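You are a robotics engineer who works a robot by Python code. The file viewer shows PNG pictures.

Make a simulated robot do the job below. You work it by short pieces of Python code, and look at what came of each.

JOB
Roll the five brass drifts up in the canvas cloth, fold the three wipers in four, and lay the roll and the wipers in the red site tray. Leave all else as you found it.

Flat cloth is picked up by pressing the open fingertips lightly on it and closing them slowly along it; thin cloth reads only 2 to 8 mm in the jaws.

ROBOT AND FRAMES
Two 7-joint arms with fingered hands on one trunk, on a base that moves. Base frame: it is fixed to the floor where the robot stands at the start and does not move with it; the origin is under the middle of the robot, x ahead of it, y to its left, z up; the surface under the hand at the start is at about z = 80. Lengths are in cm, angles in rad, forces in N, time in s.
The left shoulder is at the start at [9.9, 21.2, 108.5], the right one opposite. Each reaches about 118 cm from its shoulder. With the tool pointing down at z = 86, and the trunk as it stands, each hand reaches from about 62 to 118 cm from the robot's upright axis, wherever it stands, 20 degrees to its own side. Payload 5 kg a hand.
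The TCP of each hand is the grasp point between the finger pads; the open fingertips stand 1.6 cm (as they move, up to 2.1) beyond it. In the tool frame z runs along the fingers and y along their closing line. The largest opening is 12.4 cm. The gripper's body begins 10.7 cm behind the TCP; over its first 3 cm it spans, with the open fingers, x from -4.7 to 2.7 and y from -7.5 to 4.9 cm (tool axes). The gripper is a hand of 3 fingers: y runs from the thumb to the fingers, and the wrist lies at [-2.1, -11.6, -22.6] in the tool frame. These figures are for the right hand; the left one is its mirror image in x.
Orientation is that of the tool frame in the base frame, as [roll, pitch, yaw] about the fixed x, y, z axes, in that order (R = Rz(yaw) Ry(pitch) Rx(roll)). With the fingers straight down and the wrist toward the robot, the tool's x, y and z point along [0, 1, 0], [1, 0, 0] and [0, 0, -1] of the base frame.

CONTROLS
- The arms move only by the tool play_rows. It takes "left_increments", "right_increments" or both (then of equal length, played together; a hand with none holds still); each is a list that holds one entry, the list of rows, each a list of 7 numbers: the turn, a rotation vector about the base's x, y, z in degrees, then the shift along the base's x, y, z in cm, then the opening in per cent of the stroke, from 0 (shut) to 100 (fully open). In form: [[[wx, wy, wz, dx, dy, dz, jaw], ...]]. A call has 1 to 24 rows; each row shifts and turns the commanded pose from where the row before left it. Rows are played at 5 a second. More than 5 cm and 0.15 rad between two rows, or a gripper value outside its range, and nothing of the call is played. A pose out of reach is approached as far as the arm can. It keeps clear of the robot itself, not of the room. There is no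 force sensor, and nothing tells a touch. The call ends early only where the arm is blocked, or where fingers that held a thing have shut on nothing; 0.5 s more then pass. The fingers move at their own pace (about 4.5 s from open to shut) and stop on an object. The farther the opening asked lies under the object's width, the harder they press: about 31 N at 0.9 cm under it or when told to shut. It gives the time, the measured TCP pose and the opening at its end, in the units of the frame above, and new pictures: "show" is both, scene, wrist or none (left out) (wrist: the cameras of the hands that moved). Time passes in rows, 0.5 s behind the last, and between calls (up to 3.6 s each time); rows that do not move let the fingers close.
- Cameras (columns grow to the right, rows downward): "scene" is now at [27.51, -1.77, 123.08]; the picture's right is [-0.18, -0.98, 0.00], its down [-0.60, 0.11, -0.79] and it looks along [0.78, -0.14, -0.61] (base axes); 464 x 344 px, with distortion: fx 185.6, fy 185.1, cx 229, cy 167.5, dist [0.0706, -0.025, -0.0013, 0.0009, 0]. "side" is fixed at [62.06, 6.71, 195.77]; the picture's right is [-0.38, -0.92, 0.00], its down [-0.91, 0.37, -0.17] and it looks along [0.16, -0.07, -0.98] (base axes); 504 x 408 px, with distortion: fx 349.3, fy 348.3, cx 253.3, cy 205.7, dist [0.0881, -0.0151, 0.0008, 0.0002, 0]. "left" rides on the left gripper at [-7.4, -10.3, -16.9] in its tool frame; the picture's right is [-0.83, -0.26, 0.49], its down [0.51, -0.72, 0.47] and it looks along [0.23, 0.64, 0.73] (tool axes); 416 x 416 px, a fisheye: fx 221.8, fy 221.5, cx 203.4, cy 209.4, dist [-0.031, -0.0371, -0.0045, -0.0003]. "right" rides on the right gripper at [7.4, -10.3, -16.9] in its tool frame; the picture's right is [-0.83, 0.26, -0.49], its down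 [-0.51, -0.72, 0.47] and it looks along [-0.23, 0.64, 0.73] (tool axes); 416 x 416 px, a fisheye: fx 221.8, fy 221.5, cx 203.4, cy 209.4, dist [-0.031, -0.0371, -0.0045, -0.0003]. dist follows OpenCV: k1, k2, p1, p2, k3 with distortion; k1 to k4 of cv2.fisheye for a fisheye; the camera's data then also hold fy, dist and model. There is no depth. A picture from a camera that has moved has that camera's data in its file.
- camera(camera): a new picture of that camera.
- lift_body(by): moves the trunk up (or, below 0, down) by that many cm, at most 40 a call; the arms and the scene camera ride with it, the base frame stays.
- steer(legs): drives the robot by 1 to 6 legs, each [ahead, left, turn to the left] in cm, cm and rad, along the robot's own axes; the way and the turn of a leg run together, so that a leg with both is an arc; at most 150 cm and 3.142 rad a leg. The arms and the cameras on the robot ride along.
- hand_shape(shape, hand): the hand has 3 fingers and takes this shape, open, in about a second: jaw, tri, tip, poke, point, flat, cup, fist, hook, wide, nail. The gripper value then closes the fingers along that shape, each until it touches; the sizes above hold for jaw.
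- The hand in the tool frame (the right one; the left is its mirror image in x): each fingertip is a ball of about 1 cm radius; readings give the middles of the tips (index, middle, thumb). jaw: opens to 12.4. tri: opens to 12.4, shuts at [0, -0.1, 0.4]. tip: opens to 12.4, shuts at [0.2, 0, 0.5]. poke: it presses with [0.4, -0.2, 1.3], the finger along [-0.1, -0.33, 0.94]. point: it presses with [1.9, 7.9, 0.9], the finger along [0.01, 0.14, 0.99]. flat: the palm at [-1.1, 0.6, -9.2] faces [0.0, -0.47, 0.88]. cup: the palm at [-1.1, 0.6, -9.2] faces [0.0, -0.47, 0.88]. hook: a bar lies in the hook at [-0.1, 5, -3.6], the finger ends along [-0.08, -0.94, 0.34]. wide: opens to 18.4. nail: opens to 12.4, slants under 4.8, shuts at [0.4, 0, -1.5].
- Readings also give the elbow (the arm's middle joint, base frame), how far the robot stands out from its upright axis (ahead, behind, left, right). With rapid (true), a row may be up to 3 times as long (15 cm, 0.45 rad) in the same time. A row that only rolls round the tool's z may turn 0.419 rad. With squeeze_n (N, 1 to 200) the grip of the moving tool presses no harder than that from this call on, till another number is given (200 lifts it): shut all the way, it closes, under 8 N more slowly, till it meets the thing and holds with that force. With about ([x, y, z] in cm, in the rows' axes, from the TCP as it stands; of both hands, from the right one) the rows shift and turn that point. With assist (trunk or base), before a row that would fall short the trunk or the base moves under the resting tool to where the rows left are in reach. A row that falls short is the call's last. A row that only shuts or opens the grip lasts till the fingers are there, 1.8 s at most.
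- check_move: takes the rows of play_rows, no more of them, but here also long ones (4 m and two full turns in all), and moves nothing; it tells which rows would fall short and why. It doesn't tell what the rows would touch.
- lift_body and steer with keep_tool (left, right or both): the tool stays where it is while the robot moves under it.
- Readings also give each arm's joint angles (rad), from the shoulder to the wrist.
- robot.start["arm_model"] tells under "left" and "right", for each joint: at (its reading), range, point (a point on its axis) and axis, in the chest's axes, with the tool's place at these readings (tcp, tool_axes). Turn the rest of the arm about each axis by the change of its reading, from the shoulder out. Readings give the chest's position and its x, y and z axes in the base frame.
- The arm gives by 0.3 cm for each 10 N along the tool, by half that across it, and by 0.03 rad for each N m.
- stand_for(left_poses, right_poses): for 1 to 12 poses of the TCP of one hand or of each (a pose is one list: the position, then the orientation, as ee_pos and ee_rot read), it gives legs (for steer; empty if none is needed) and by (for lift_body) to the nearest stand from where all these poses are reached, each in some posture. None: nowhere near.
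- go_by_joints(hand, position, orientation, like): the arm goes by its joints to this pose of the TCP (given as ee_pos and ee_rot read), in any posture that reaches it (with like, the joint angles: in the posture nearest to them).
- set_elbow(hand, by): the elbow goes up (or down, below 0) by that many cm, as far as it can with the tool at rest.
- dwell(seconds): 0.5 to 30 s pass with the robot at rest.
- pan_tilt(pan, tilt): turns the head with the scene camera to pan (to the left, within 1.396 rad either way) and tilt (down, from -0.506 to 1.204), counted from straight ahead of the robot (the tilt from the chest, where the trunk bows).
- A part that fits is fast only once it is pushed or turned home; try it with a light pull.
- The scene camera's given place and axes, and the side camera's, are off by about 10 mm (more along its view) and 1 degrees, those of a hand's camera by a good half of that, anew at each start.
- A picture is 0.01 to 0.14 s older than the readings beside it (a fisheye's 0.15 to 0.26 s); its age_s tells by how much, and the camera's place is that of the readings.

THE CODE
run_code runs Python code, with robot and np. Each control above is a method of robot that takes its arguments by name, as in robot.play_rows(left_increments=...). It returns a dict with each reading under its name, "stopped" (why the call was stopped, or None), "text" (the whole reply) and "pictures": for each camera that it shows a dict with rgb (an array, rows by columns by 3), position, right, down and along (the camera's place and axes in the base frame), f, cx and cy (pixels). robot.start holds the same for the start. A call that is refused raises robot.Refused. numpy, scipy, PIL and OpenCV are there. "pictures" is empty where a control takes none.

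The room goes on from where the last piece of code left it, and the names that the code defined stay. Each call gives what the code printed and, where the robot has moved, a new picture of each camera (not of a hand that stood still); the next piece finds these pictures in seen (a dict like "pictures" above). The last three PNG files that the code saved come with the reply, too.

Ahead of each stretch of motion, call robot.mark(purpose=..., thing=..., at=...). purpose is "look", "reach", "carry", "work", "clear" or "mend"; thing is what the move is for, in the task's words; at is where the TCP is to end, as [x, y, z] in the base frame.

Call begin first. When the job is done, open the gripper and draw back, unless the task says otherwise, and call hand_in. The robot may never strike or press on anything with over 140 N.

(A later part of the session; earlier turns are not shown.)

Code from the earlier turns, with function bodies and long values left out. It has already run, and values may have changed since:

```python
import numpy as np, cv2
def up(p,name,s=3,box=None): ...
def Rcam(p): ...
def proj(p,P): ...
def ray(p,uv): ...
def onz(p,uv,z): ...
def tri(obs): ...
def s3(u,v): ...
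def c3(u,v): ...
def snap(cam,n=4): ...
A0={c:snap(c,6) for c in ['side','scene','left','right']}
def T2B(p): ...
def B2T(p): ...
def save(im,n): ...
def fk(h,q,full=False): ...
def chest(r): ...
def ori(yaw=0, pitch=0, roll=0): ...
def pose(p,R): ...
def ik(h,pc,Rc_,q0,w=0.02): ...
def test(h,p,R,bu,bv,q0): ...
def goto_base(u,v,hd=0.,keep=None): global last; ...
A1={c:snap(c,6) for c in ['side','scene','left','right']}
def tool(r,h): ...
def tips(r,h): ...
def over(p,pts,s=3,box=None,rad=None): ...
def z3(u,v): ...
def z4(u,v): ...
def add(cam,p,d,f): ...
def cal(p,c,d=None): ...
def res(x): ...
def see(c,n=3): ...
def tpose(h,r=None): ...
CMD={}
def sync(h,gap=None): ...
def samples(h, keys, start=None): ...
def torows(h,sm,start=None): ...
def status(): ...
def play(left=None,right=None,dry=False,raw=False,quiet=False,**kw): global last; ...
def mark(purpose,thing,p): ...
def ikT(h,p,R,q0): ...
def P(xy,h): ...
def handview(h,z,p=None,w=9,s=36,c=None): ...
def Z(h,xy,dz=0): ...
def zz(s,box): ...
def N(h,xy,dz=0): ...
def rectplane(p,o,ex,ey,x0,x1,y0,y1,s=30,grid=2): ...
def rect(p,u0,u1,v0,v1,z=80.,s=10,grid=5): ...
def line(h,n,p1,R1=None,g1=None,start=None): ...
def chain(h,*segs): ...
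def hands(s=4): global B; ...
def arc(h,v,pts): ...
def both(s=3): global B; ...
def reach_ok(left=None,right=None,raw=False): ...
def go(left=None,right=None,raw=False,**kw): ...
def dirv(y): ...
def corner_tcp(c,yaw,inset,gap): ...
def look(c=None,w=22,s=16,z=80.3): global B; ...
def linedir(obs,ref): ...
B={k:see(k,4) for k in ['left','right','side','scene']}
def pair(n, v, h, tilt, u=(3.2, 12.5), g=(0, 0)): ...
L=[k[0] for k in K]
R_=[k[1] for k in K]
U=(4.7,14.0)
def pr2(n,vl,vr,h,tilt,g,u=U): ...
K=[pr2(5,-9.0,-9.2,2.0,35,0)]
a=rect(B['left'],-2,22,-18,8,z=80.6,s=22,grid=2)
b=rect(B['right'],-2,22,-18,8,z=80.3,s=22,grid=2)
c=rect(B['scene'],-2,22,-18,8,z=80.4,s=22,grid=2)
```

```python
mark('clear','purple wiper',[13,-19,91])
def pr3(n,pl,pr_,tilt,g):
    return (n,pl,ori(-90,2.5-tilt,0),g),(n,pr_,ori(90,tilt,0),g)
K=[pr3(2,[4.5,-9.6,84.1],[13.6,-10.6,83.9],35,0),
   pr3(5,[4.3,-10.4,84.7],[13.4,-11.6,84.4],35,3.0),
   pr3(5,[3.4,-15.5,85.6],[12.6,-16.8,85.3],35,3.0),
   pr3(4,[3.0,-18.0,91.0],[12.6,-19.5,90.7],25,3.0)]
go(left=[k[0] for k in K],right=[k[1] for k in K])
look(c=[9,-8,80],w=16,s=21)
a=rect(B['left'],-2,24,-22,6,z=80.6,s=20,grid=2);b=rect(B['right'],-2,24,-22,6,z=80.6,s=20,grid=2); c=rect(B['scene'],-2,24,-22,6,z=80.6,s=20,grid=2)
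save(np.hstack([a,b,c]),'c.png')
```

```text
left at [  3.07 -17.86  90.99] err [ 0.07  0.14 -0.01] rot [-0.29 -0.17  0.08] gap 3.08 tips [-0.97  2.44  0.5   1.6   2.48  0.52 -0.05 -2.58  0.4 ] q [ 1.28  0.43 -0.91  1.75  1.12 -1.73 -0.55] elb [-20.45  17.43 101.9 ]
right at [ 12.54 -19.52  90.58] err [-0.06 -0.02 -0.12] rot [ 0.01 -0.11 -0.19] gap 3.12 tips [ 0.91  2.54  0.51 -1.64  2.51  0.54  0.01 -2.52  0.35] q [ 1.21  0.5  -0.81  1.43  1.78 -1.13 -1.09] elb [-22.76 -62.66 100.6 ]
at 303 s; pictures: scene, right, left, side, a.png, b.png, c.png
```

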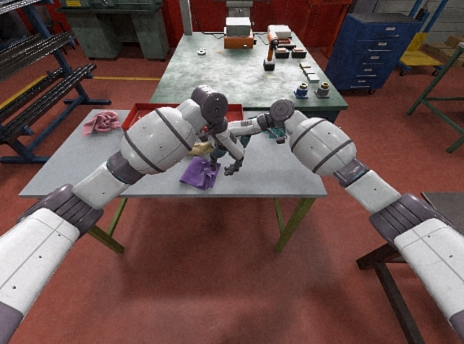

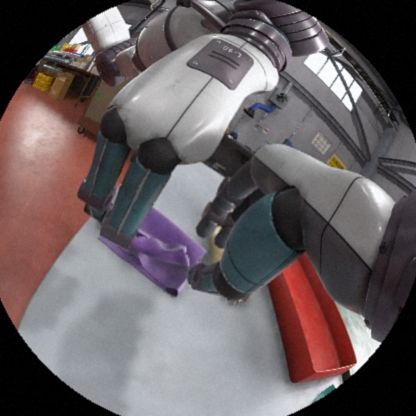

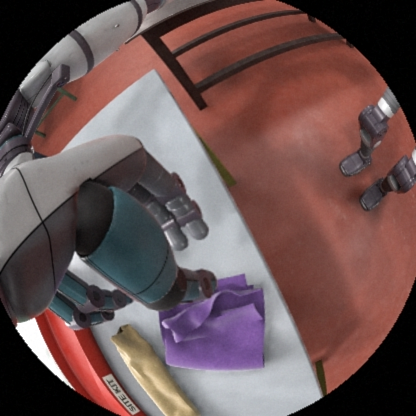

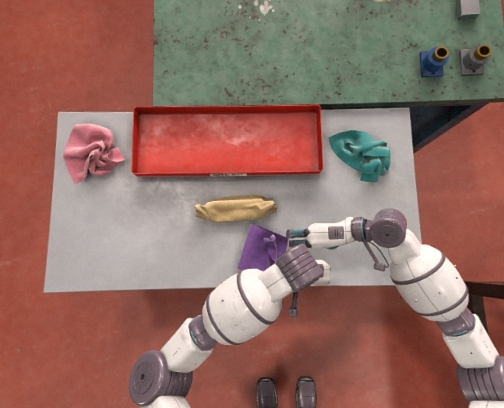

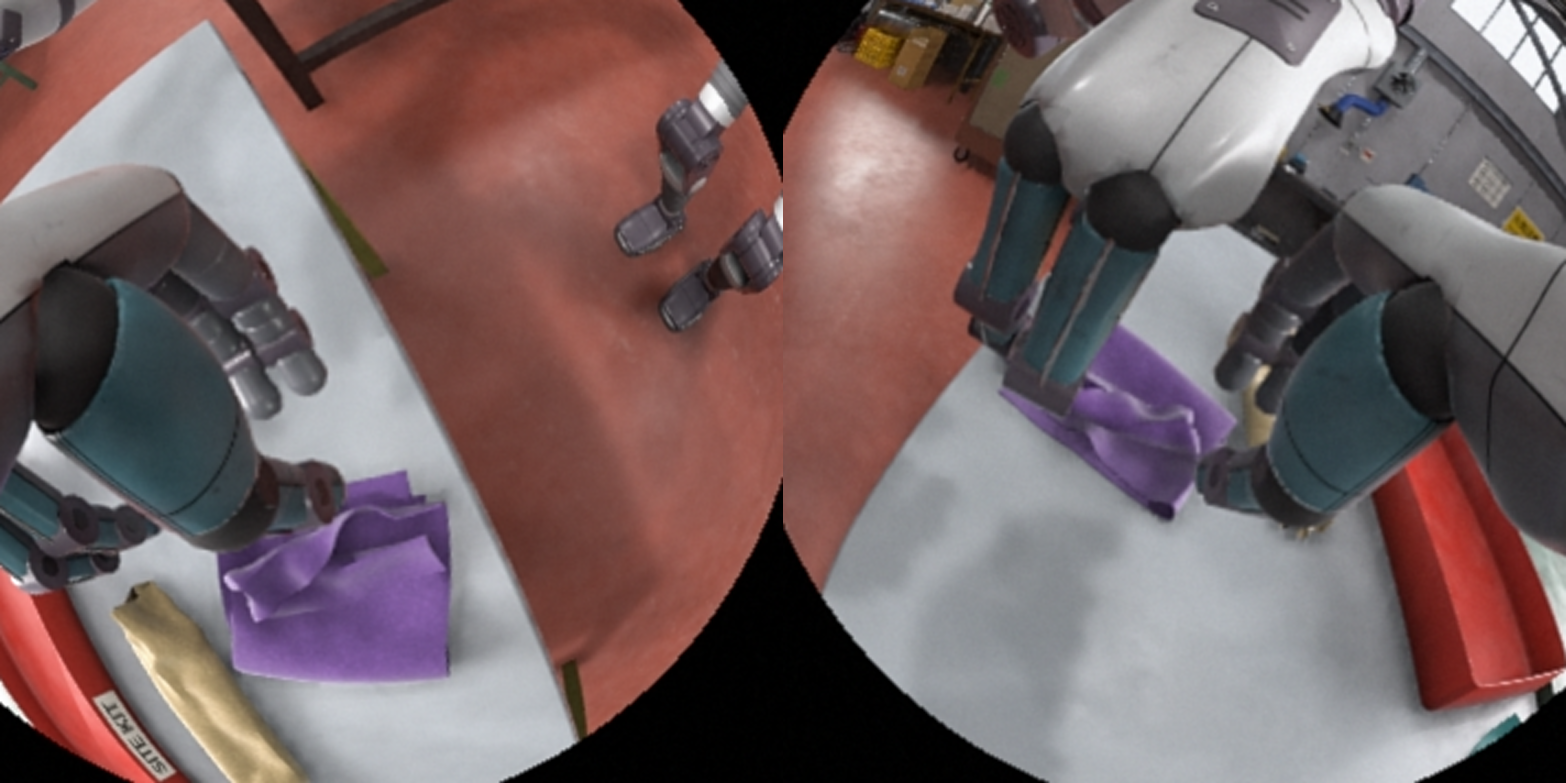

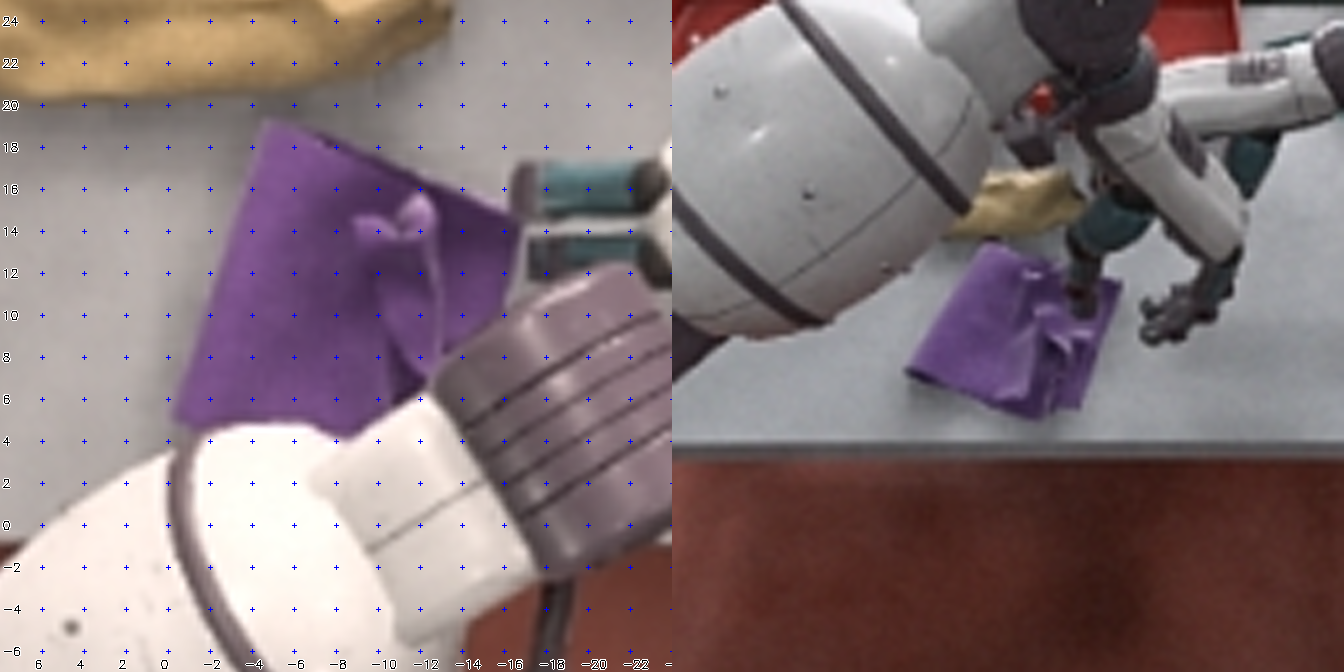

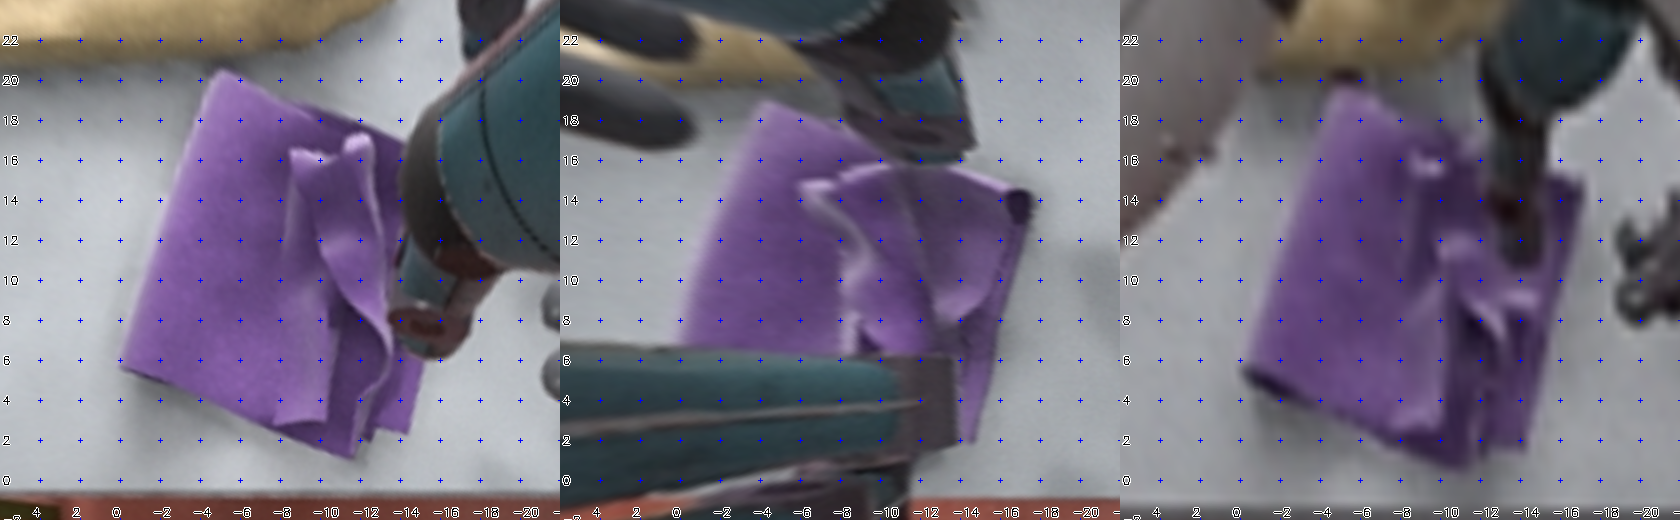

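```python
N=np.array([5,-0.2]);av=np.array([.954,-.30]);dv=np.array([-.30,-.954])
def P(a,d,z): return np.r_[N+a*av+d*dv,z]
RL=ori(-107.5,2.0,0);RR=ori(72.5,0.3,0)
mark('work','purple wiper',P(11.8,2.9,82))
go(left=[(7,P(2.7,3.6,87.5),RL,0.6),(5,P(2.7,2.9,82.35),RL,0.6)],right=[(7,P(11.8,3.4,87.2),RR,0.6),(5,P(11.8,2.7,81.9),RR,0.6)])
look(c=[9,-8,80],w=16,s=21)
```

```text
left at [ 6.72 -3.73 82.4 ] err [0.01 0.04 0.05] rot [-0.51  0.04  0.04] gap 0.62 tips [-0.82  1.16  0.52  1.51  1.23  0.55  0.06 -1.35  0.31] q [ 1.1   0.59 -0.68  1.46  1.52 -1.6  -1.33] elb [-27.82  25.09  99.19]
right at [15.39 -6.3  82.05] err [-0.06  0.01  0.15] rot [ 0.29 -0.09  0.35] gap 0.64 tips [ 0.91  1.25  0.45 -1.59  1.17  0.4   0.   -1.28  0.31] q [ 1.37  0.25 -1.12  1.29  1.21 -1.04 -0.45] elb [-16.1  -50.62 103.3 ]
at 306 s; pictures: scene, right, left, side, a.png, b.png
```

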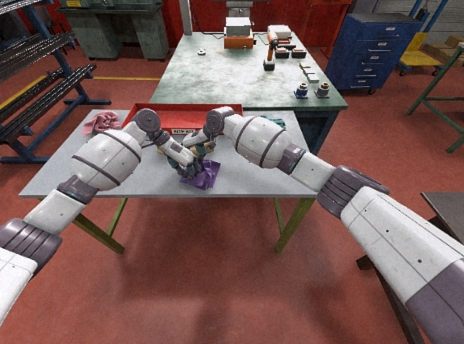

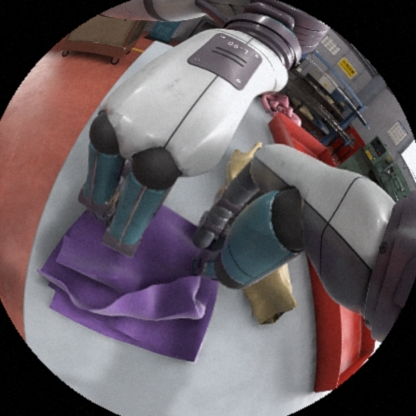

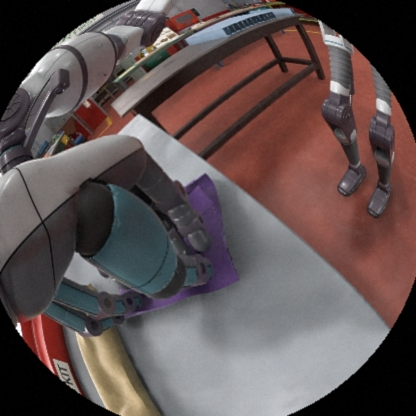

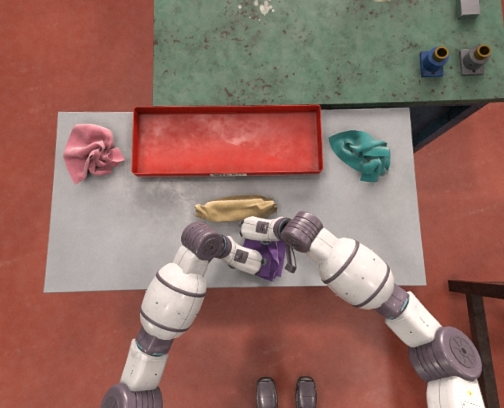

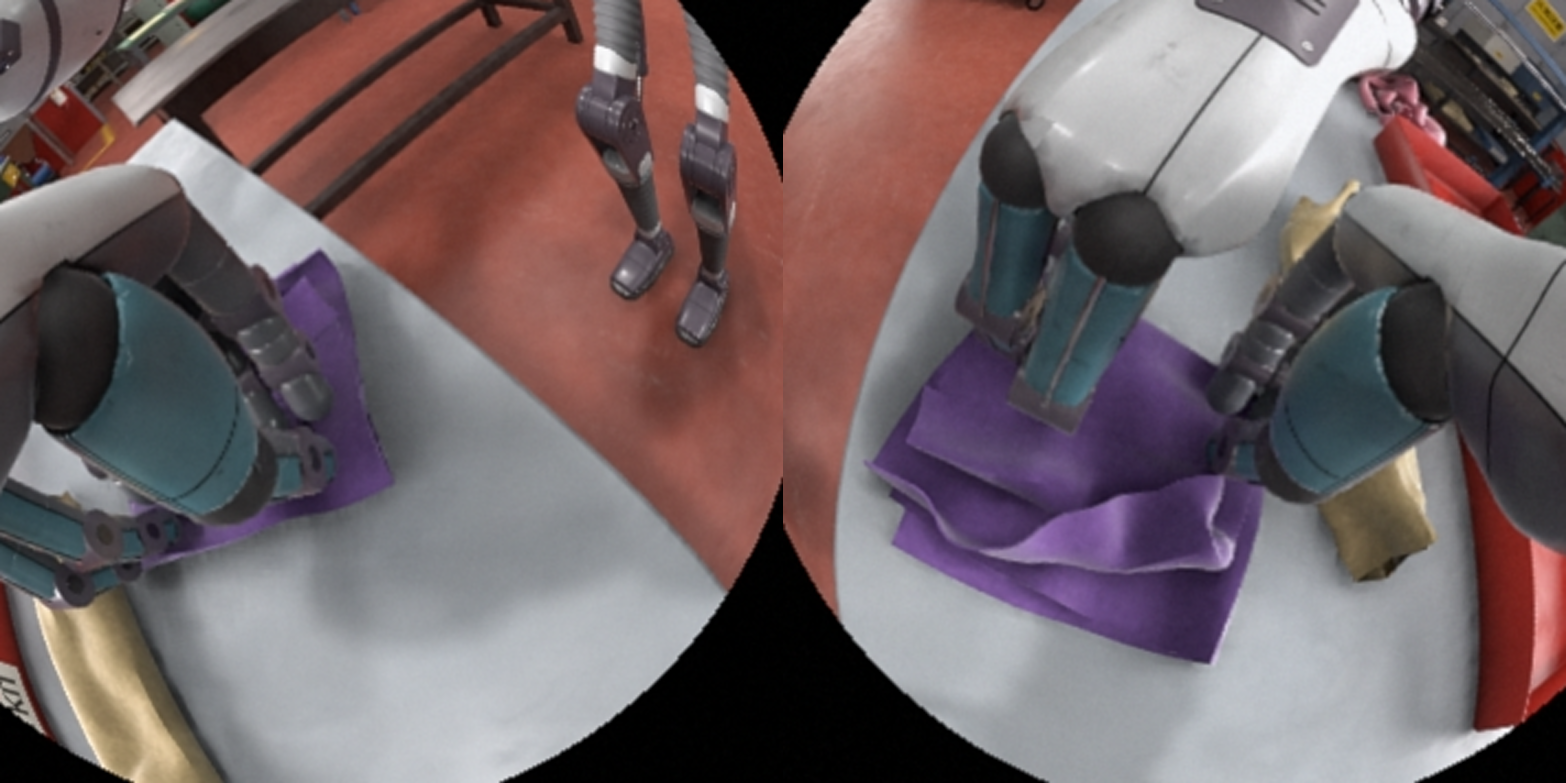

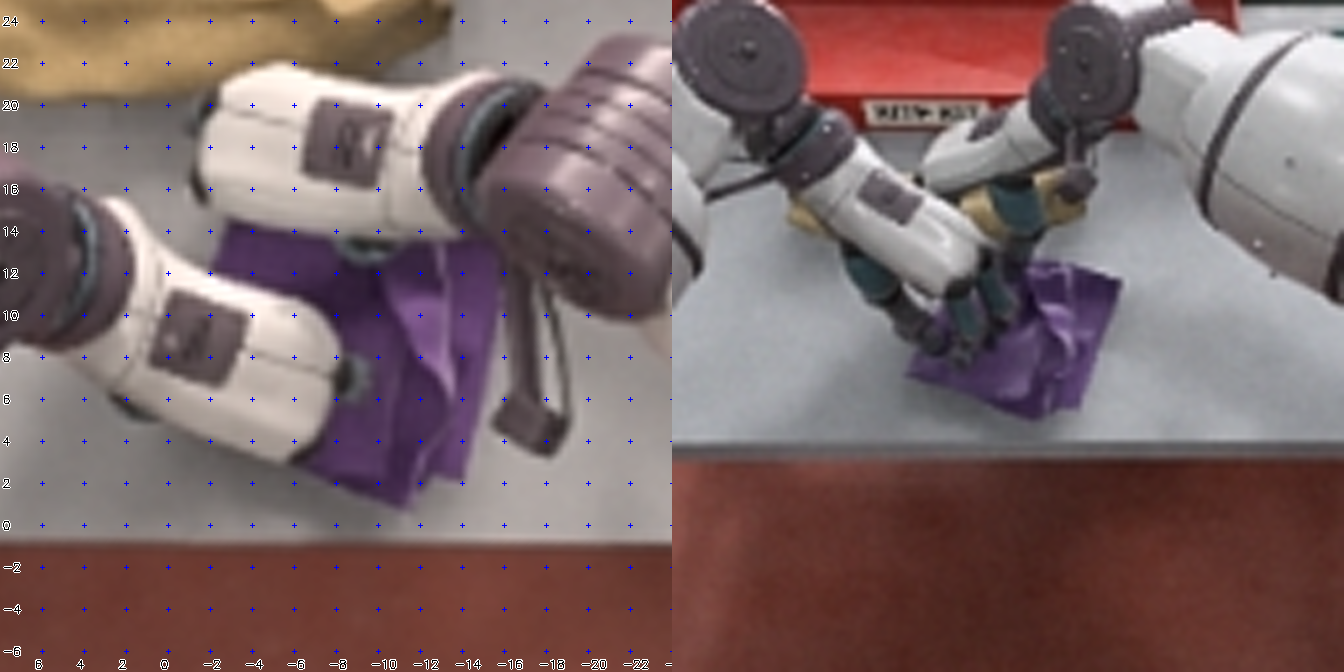

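```python
RL=ori(-107.5,4.5,0);RR=ori(72.5,-2.2,0)
mark('work','purple wiper',P(11.8,7.9,82.1))
L=chain('left',(1,P(2.7,2.9,82.15),RL,0.6),(19,P(2.7,7.7,82.4),RL,(10.2,)),(1,P(2.7,8.2,82.45),RL,10.2),(4,P(2.7,9.0,88.5),RL,10.2))
R_=chain('right',(1,P(11.8,2.7,81.8),RR,0.6),(19,P(11.6,7.5,82.05),RR,(10.2,)),(1,P(11.6,8.0,82.1),RR,10.2),(4,P(11.8,9.0,88.2),RR,10.2))
go(left=L,right=R_,raw=True)
look(c=[9,-8,80],w=16,s=21)
```

```text
left at [ 4.89 -9.62 88.4 ] err [ 0.02 -0.02 -0.1 ] rot [-0.51 -0.08  0.04] gap 10.14 tips [-0.82  6.08  0.52  1.62  6.    0.46  0.06 -6.26  0.27] q [ 1.13  0.56 -0.67  1.58  1.56 -1.6  -1.18] elb [-26.54  24.01  99.62]
right at [ 13.45 -12.37  88.16] err [-0.1  -0.05 -0.04] rot [-0.06 -0.16  0.01] gap 10.3 tips [ 0.91  6.04  0.41 -1.55  6.02  0.49 -0.07 -6.2   0.31] q [ 1.42  0.38 -1.1   1.47  1.23 -1.16 -0.36] elb [-16.28 -56.72 105.8 ]
at 312 s; pictures: scene, right, left, side, a.png, b.png
```

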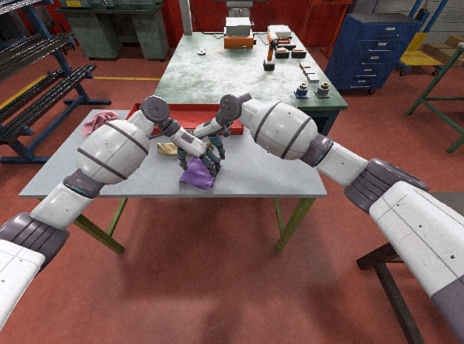

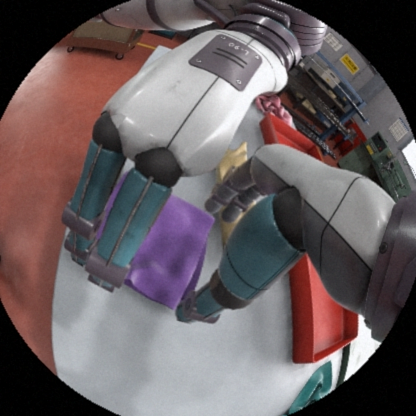

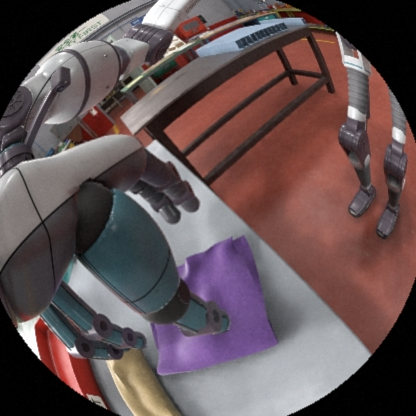

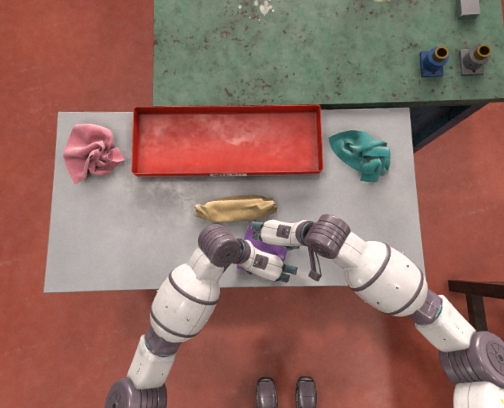

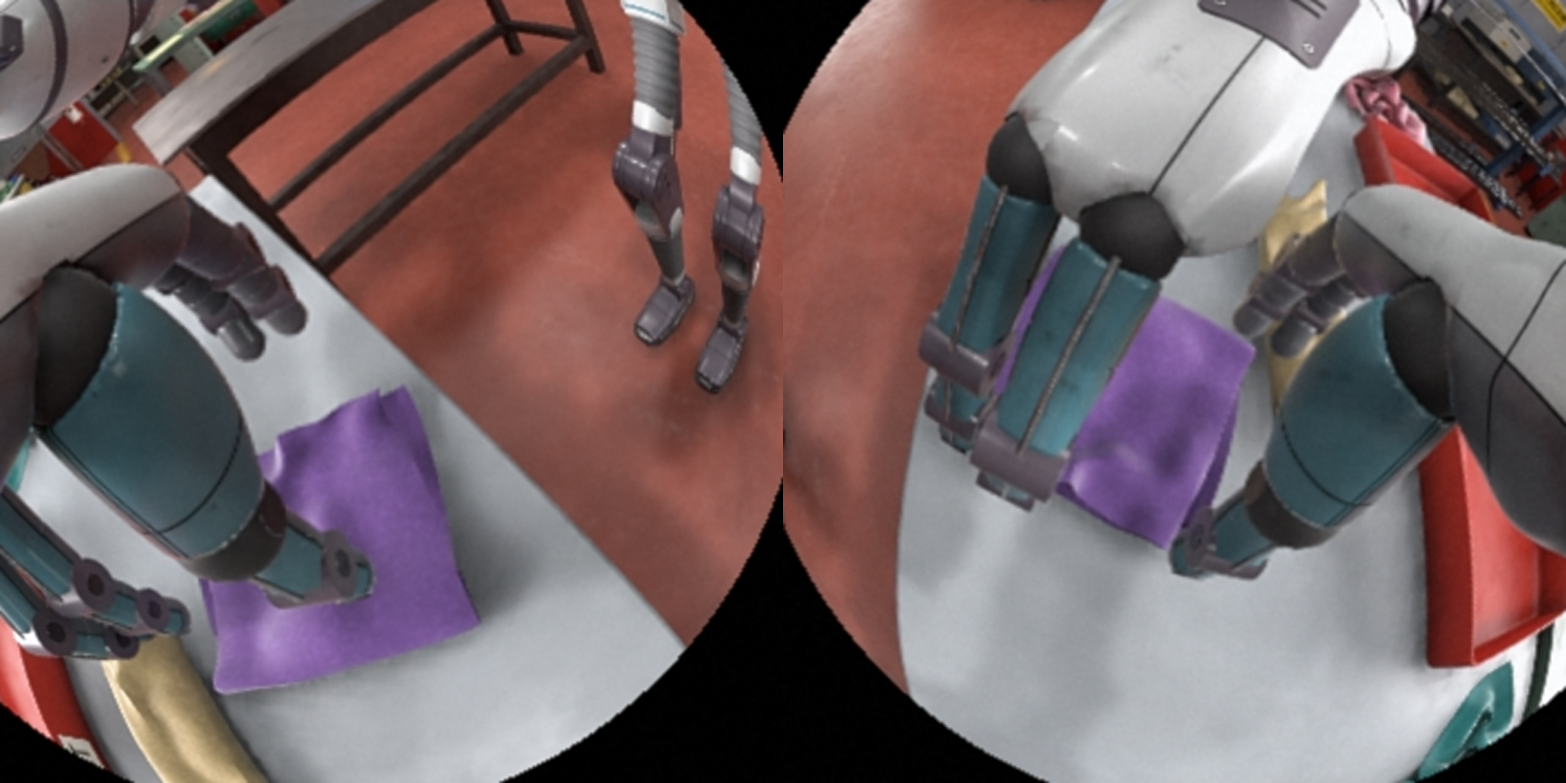

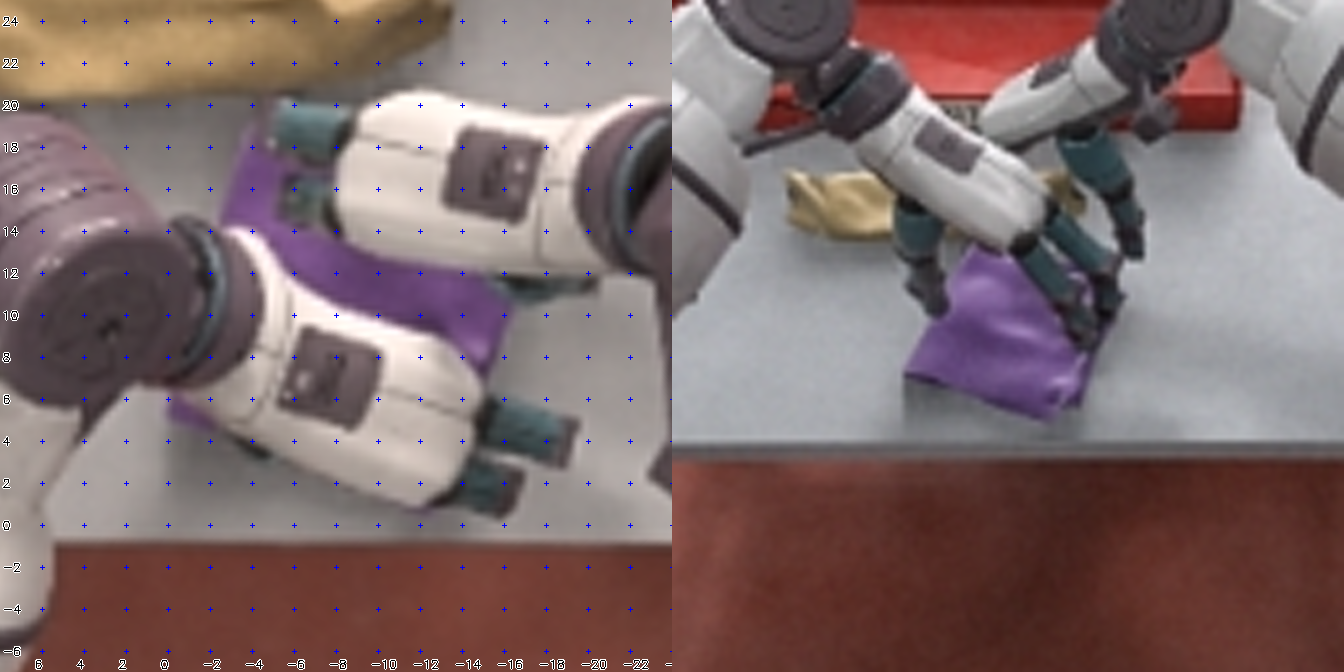

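```python
ps=see('side',6); pc=see('scene',6)
a=rect(ps,28,58,-58,-28,z=80.8,s=26,grid=2)
b=rect(cal(A0['scene'],'scene'),28,58,-58,-28,z=80.8,s=26,grid=2)
save(np.hstack([a,b]),'a.png')
print(list(A0.keys()),list(A1.keys()))
```

```text
['side', 'scene', 'left', 'right'] ['side', 'scene', 'left', 'right']
at 312 s; pictures: a.png
```

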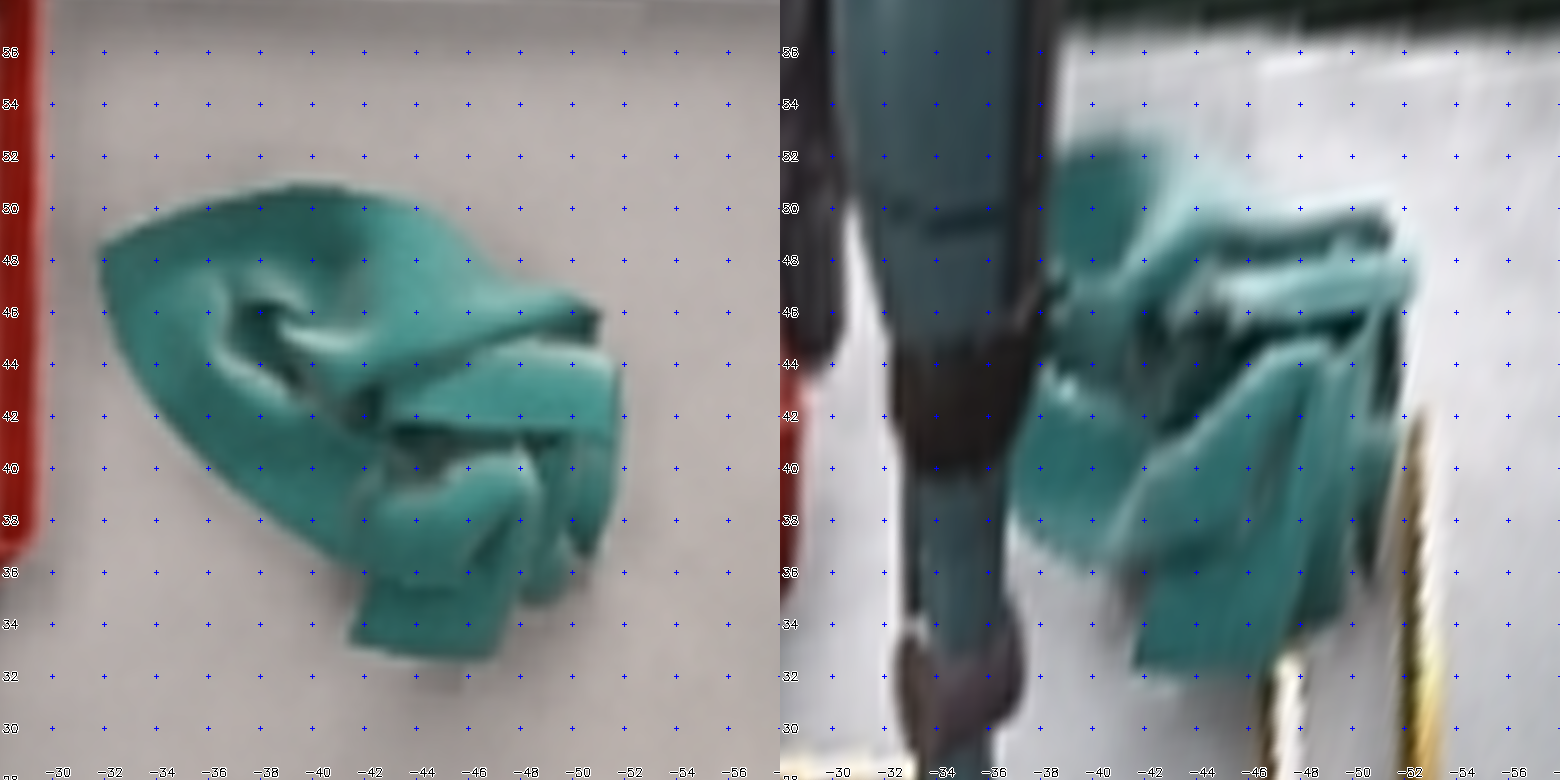

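```python
for yw in [-50,-30,0,45,90,120]:
    print(yw, reach_ok(right=[(8,[22,-30,95],ori(72,0,0),4.5),(16,[34.5,-43.5,88],ori(yw,1,0),4.5),(4,[34.5,-43.5,81.3],ori(yw,1,0),4.5)]))
```

```text
-50 True
-30 True
0 True
45 True
right hand would fall short: row 18, 19, 20, 21, 22, 23, 24 (row 18: the arm is stretched; short by 1.1 cm and 0.017 rad; the last pose is in reach with the trunk moved by -10.0 cm; with assist the robot looks for a place from which the rows are in reach)
right fingertips at the last pose, as now bent (base frame): [[76.1, -33.1, 80.8], [78.3, -33.8, 80.8], [72.5, -44.8, 80.7]]
90 False
right hand would fall short: row 16, 17, 18, 19, 20, 21, 22, 23, 24 (row 16: the arm is stretched; short by 2.6 cm and 0.105 rad; the last pose is in reach with the trunk moved by -35.0 cm; with assist the robot looks for a place from which the rows are in reach)
right fingertips at the last pose, as now bent (base frame): [[72.9, -33.2, 80.8], [75.3, -32.7, 80.8], [75.7, -45.1, 80.7]]
120 False
at 312 s; pictures: scene, side
```

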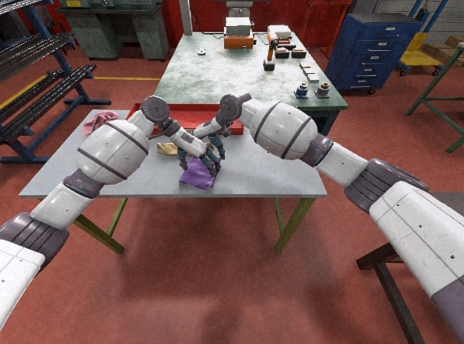

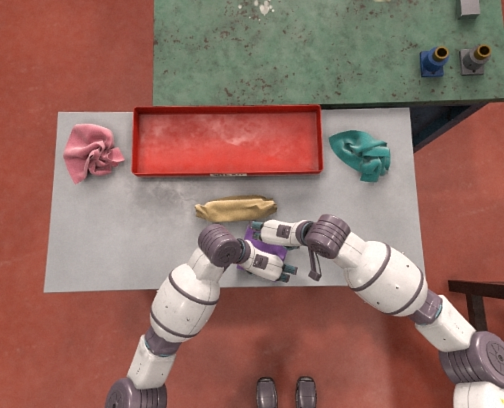

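```python
mark('reach','teal wiper',[33,-42,88.5])
go(right=[(5,[17,-22,93],ori(55,1,0),4.5),(13,[32.5,-41.5,88.5],ori(-40,1,0),4.5)],
   left=[(5,[4,-7,93],ori(-90,2,0),3.2),(13,[6,-10,95],ori(-5,-5,-30),3.2)])
B={k:see(k,4) for k in ['left','right','side','scene']}
a=handview('right',80.0,B['right'],w=11,s=34,c=[38,-44])
save(np.hstack([over(B['right'],[],3.3,(70,110,297,337))[:a.shape[0]],a]),'a.png')
save(rect(B['side'],-2,24,-22,6,z=80.6,s=24,grid=2),'b.png')
```

```text
left at [  6.1  -10.04  94.91] err [ 0.1  -0.04 -0.09] rot [ 0.18 -0.35  0.52] gap 3.15 tips [-0.81  2.67  0.49  1.6   2.49  0.47  0.05 -2.73  0.3 ] q [ 0.88  0.62 -0.43  2.    0.91 -1.33  0.75] elb [-35.26  26.78  94.8 ]
right at [ 32.48 -41.56  88.39] err [-0.02 -0.06 -0.11] rot [ 0.1  -0.24 -0.13] gap 4.36 tips [ 0.93  3.18  0.43 -1.45  3.26  0.5  -0.02 -3.41  0.43] q [ 1.42  0.39 -0.94  1.19  0.32 -1.51  1.27] elb [-16.15 -57.84 106.7 ]
at 316 s; pictures: scene, right, left, side, a.png, b.png
```

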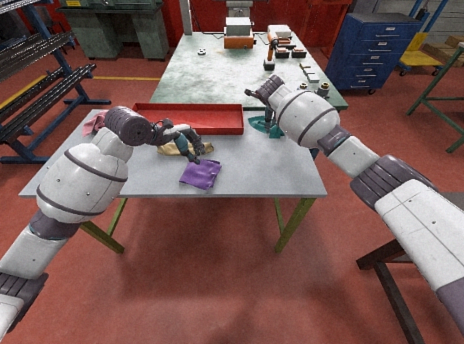

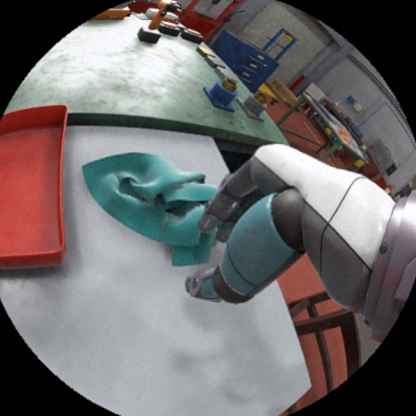

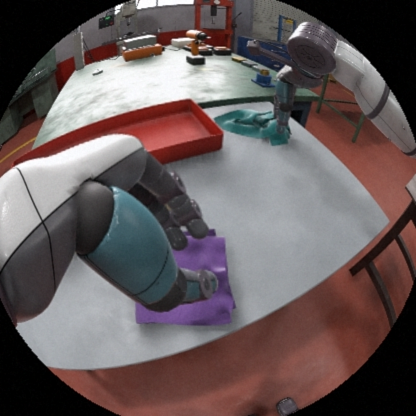

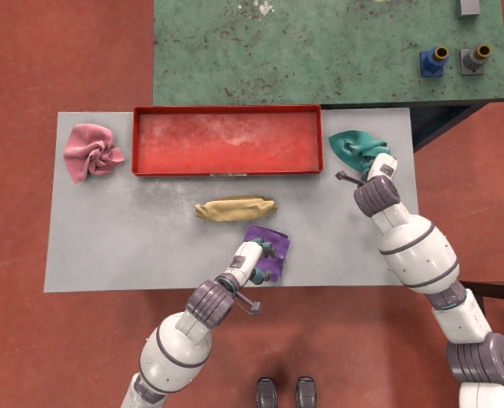

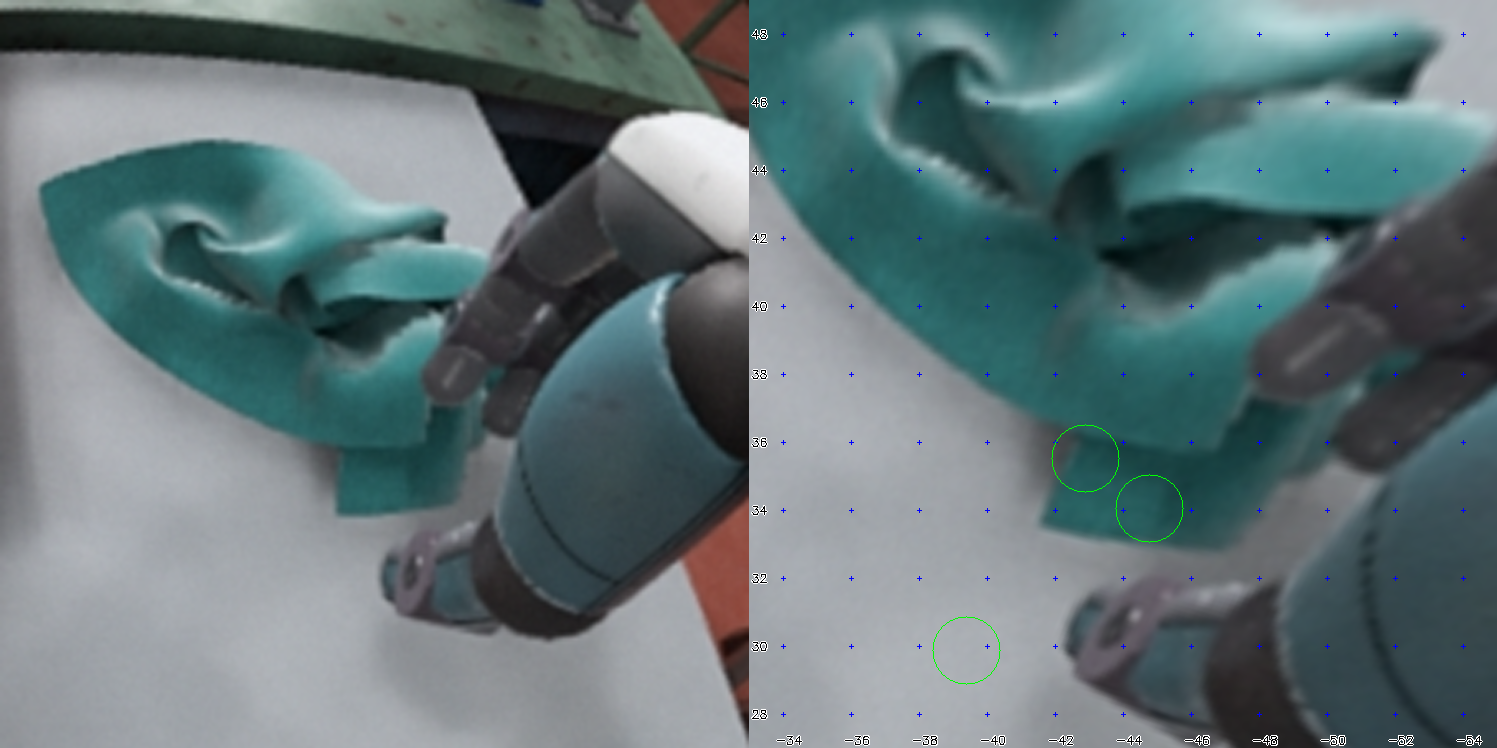

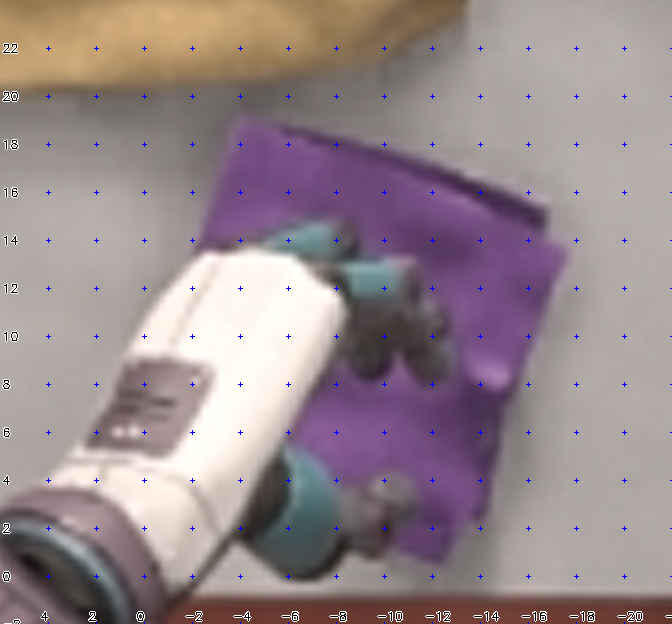

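```python
for yw in [-70,-80,-90,-98]:
    print(yw, reach_ok(right=[(10,[34.2,-44,86],ori(yw,1,0),4.0),(4,[34.2,-44,81.2],ori(yw,1,0),4.0)]))
print([(j['range']) for j in robot.start['arm_model']['right']['joints']] if 'joints' in robot.start['arm_model']['right'] else robot.start['arm_model']['right'])
```

```text
-70 True
-80 True
-90 True
right hand would fall short: row 12, 13 (row 12: the arm is stretched; short by 1.7 cm and 0.0 rad; the last pose is in reach with the trunk moved by -5.0 cm; with assist the robot looks for a place from which the rows are in reach)
right fingertips at the last pose, as now bent (base frame): [[73.5, -42.6, 80.6], [71.4, -41.4, 80.6], [75.9, -36.4, 80.6]]
-98 False
{'at': [1.85494, 1.00199, -0.93689, 2.33438, -2.09876, 1.70763, -2.01812], 'range': [[-1.15192, 2.96706], [-0.40143, 2.56563], [-2.56563, 2.56563], [0.03491, 2.51327], [-2.86234, 2.86234], [-2.00713, 2.00713], [-3.00197, 3.00197]], 'point': [[2.0, -12.8, 0.0], [2.0, -21.17, 0.0], [9.42, -33.27, 2.17], [28.48, -59.92, 9.95], [30.93, -48.37, 18.49], [30.73, -21.46, 31.82], [36.0, -21.47, 30.25]], 'axis': [[0.0, -1.0, 0.0], [0.2803, 0.0, -0.9599], [0.5171, -0.8425, 0.151], [-0.7048, -0.3191, 0.6336], [-0.0067, 0.8961, 0.4438], [-0.2577, 0.4273, -0.8666], [0.9581, -0.0031, -0.2864]], 'slides': [False, False, False, False, False, False, False], 'tcp': [53.43, -19.43, 20.51], 'tool_axes': [[0.0013, 1.0, -0.0066], [0.8053, 0.0028, 0.5928], [0.5928, -0.0061, -0.8053]]}
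at 316 s; pictures: scene, side
```

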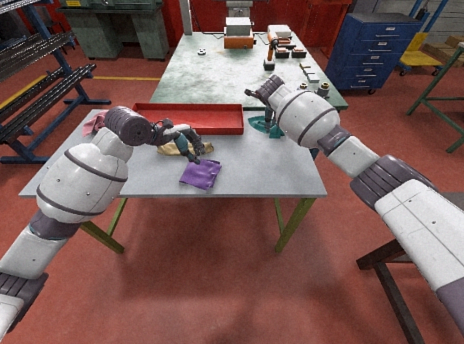

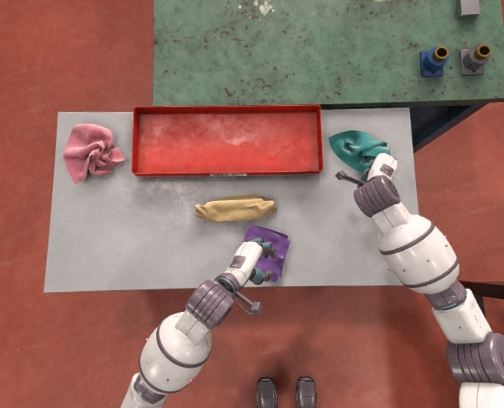

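```python
RR=ori(-88,1.2,0)
mark('reach','teal wiper',[34.0,-44.15,81.3])
go(right=[(7,[33.9,-44.1,84.0],RR,3.7),(4,[34.0,-44.15,81.3],RR,3.7)])
B={k:see(k,4) for k in ['right']}
a=handview('right',80.0,B['right'],w=9,s=41,c=[36,-44])
save(np.hstack([over(B['right'],[],3.3,(70,130,297,357))[:a.shape[0]],a]),'a.png')
```

```text
left at [  5.98 -10.02  94.93] err [-0.02 -0.02 -0.07] rot [ 0.23 -0.45  0.41] gap 3.15 tips [-0.81  2.67  0.49  1.6   2.49  0.47  0.05 -2.73  0.3 ] q [ 0.88  0.62 -0.43  2.    0.91 -1.33  0.75] elb [-35.26  26.78  94.8 ]
right at [ 33.97 -44.17  81.66] err [-0.03 -0.02  0.36] rot [-0.09 -0.12  0.02] gap 3.81 tips [ 0.8   2.76  0.49 -1.52  2.74  0.48  0.08 -2.96  0.35] q [ 1.56  0.04 -0.84  0.41  0.13 -1.62  1.83] elb [-11.09 -41.46 111.71]
at 318 s; pictures: scene, right, side, a.png
```

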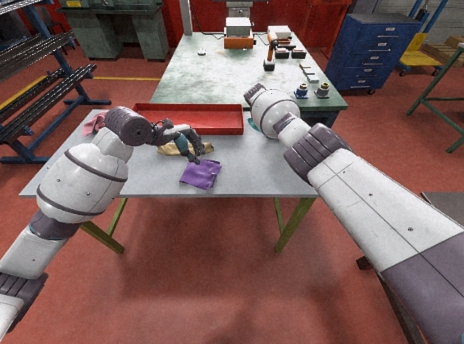

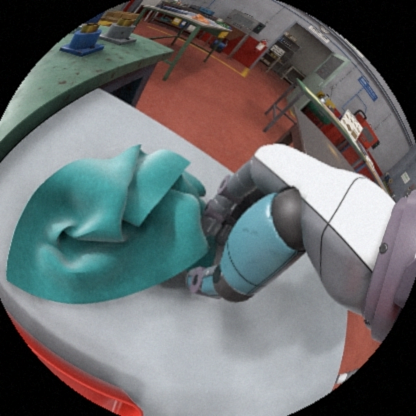

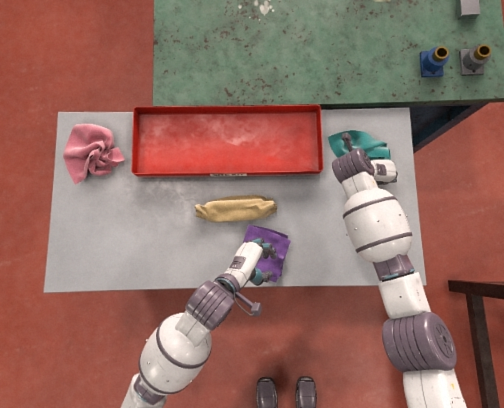

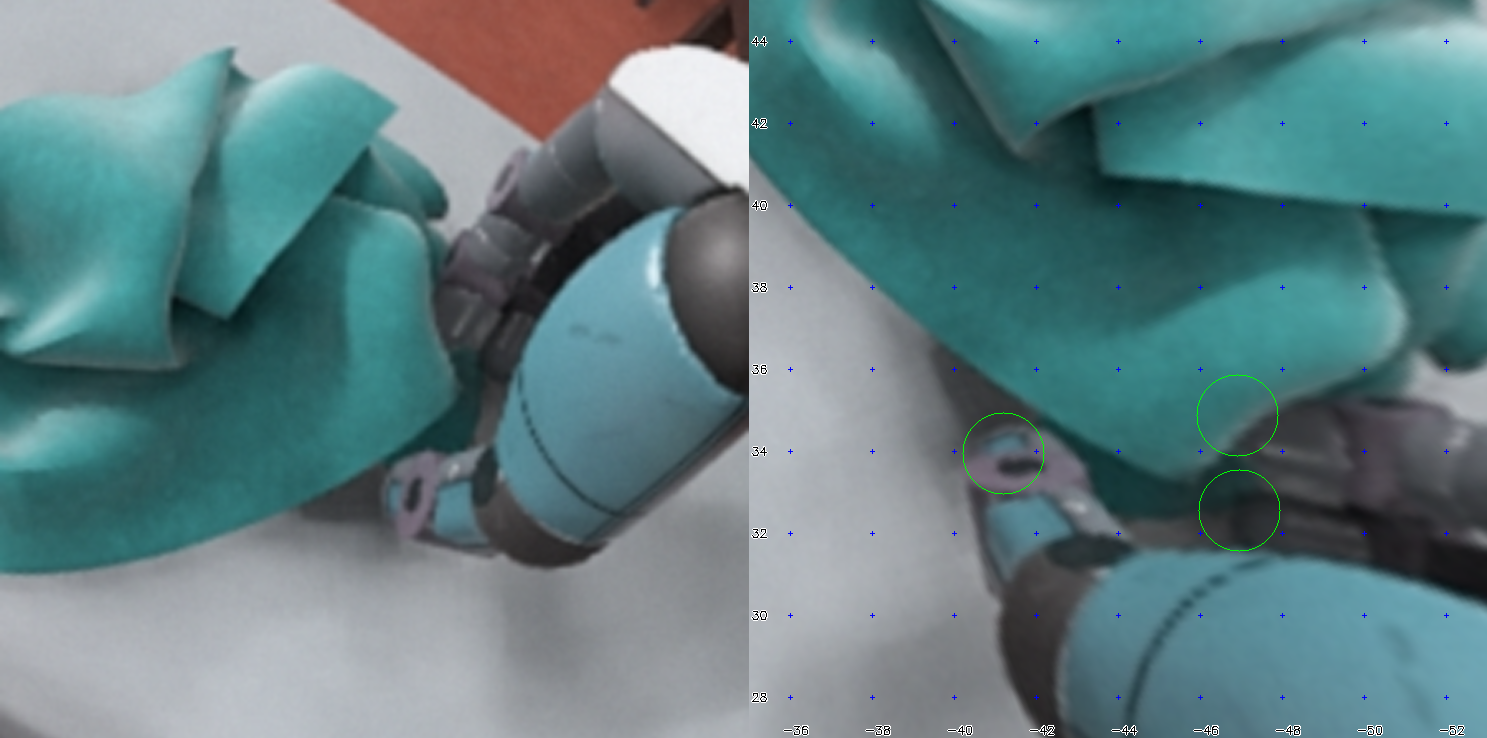

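```python
R_=chain('right',(8,[34.0,-44.15,81.18],RR,(0.0,)),(3,None,None,0),(5,[33.0,-44.0,84.0],RR,0))
go(right=R_,raw=True,squeeze_n=200)
B={k:see(k,4) for k in ['right','left']}
save(np.hstack([over(B['right'],[],3.3,(70,130,297,357)),over(B['left'],[],8,(215,70,309,164))[:749]]),'a.png')
```

```text
Traceback (most recent call last):
  File "code101", line 1, in <module>
    R_=chain('right',(8,[34.0,-44.15,81.18],RR,(0.0,)),(3,None,None,0),(5,[33.0,-44.0,84.0],RR,0))
  File "code37", line 8, in chain
    for s in segs: out+=line(h,*(list(s)+[None]*3)[:4],start=out[-1] if out else None)
                        ~~~~^^^^^^^^^^^^^^^^^^^^^^^^^^^^^^^^^^^^^^^^^^^^^^^^^^^^^^^^^^
  File "code37", line 5, in line
    return [[p+(p1-p)*t,sl(t).as_matrix(),g+(g1-g)*t] for t in np.arange(1,n+1)/n]
                                             ~~^~
TypeError: unsupported operand type(s) for -: 'tuple' and 'float'
at 318 s; pictures: none, as the robot has not moved
```

```python
for h in CMD: CMD[h][2]=float(np.ravel(CMD[h][2])[0])
R_=chain('right',(8,[34.0,-44.15,81.18],RR,0.0),(3,None,None,0),(5,[33.0,-44.0,84.0],RR,0))
go(right=R_,raw=True,squeeze_n=200)
B={k:see(k,4) for k in ['right','left']}
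save(np.hstack([over(B['right'],[],3.3,(70,130,297,357)),over(B['left'],[],8,(215,70,309,164))[:749]]),'a.png')
```

```text
left at [  6.07 -10.02  94.91] err [ 0.07 -0.02 -0.09] rot [ 0.23 -0.45  0.41] gap 3.15 tips [-0.81  2.67  0.49  1.6   2.49  0.47  0.05 -2.73  0.3 ] q [ 0.88  0.62 -0.43  2.    0.91 -1.33  0.75] elb [-35.26  26.78  94.8 ]
right at [ 32.92 -44.12  83.85] err [-0.08 -0.12 -0.15] rot [0.07 0.12 0.02] gap 0.0 tips [ 1.25  0.93  0.4  -1.6   0.42  0.16  0.18 -0.51  0.2 ] q [ 1.53  0.12 -0.87  0.61  0.17 -1.74  1.84] elb [-11.85 -45.   110.1 ]
at 322 s; pictures: scene, right, side, a.png
```

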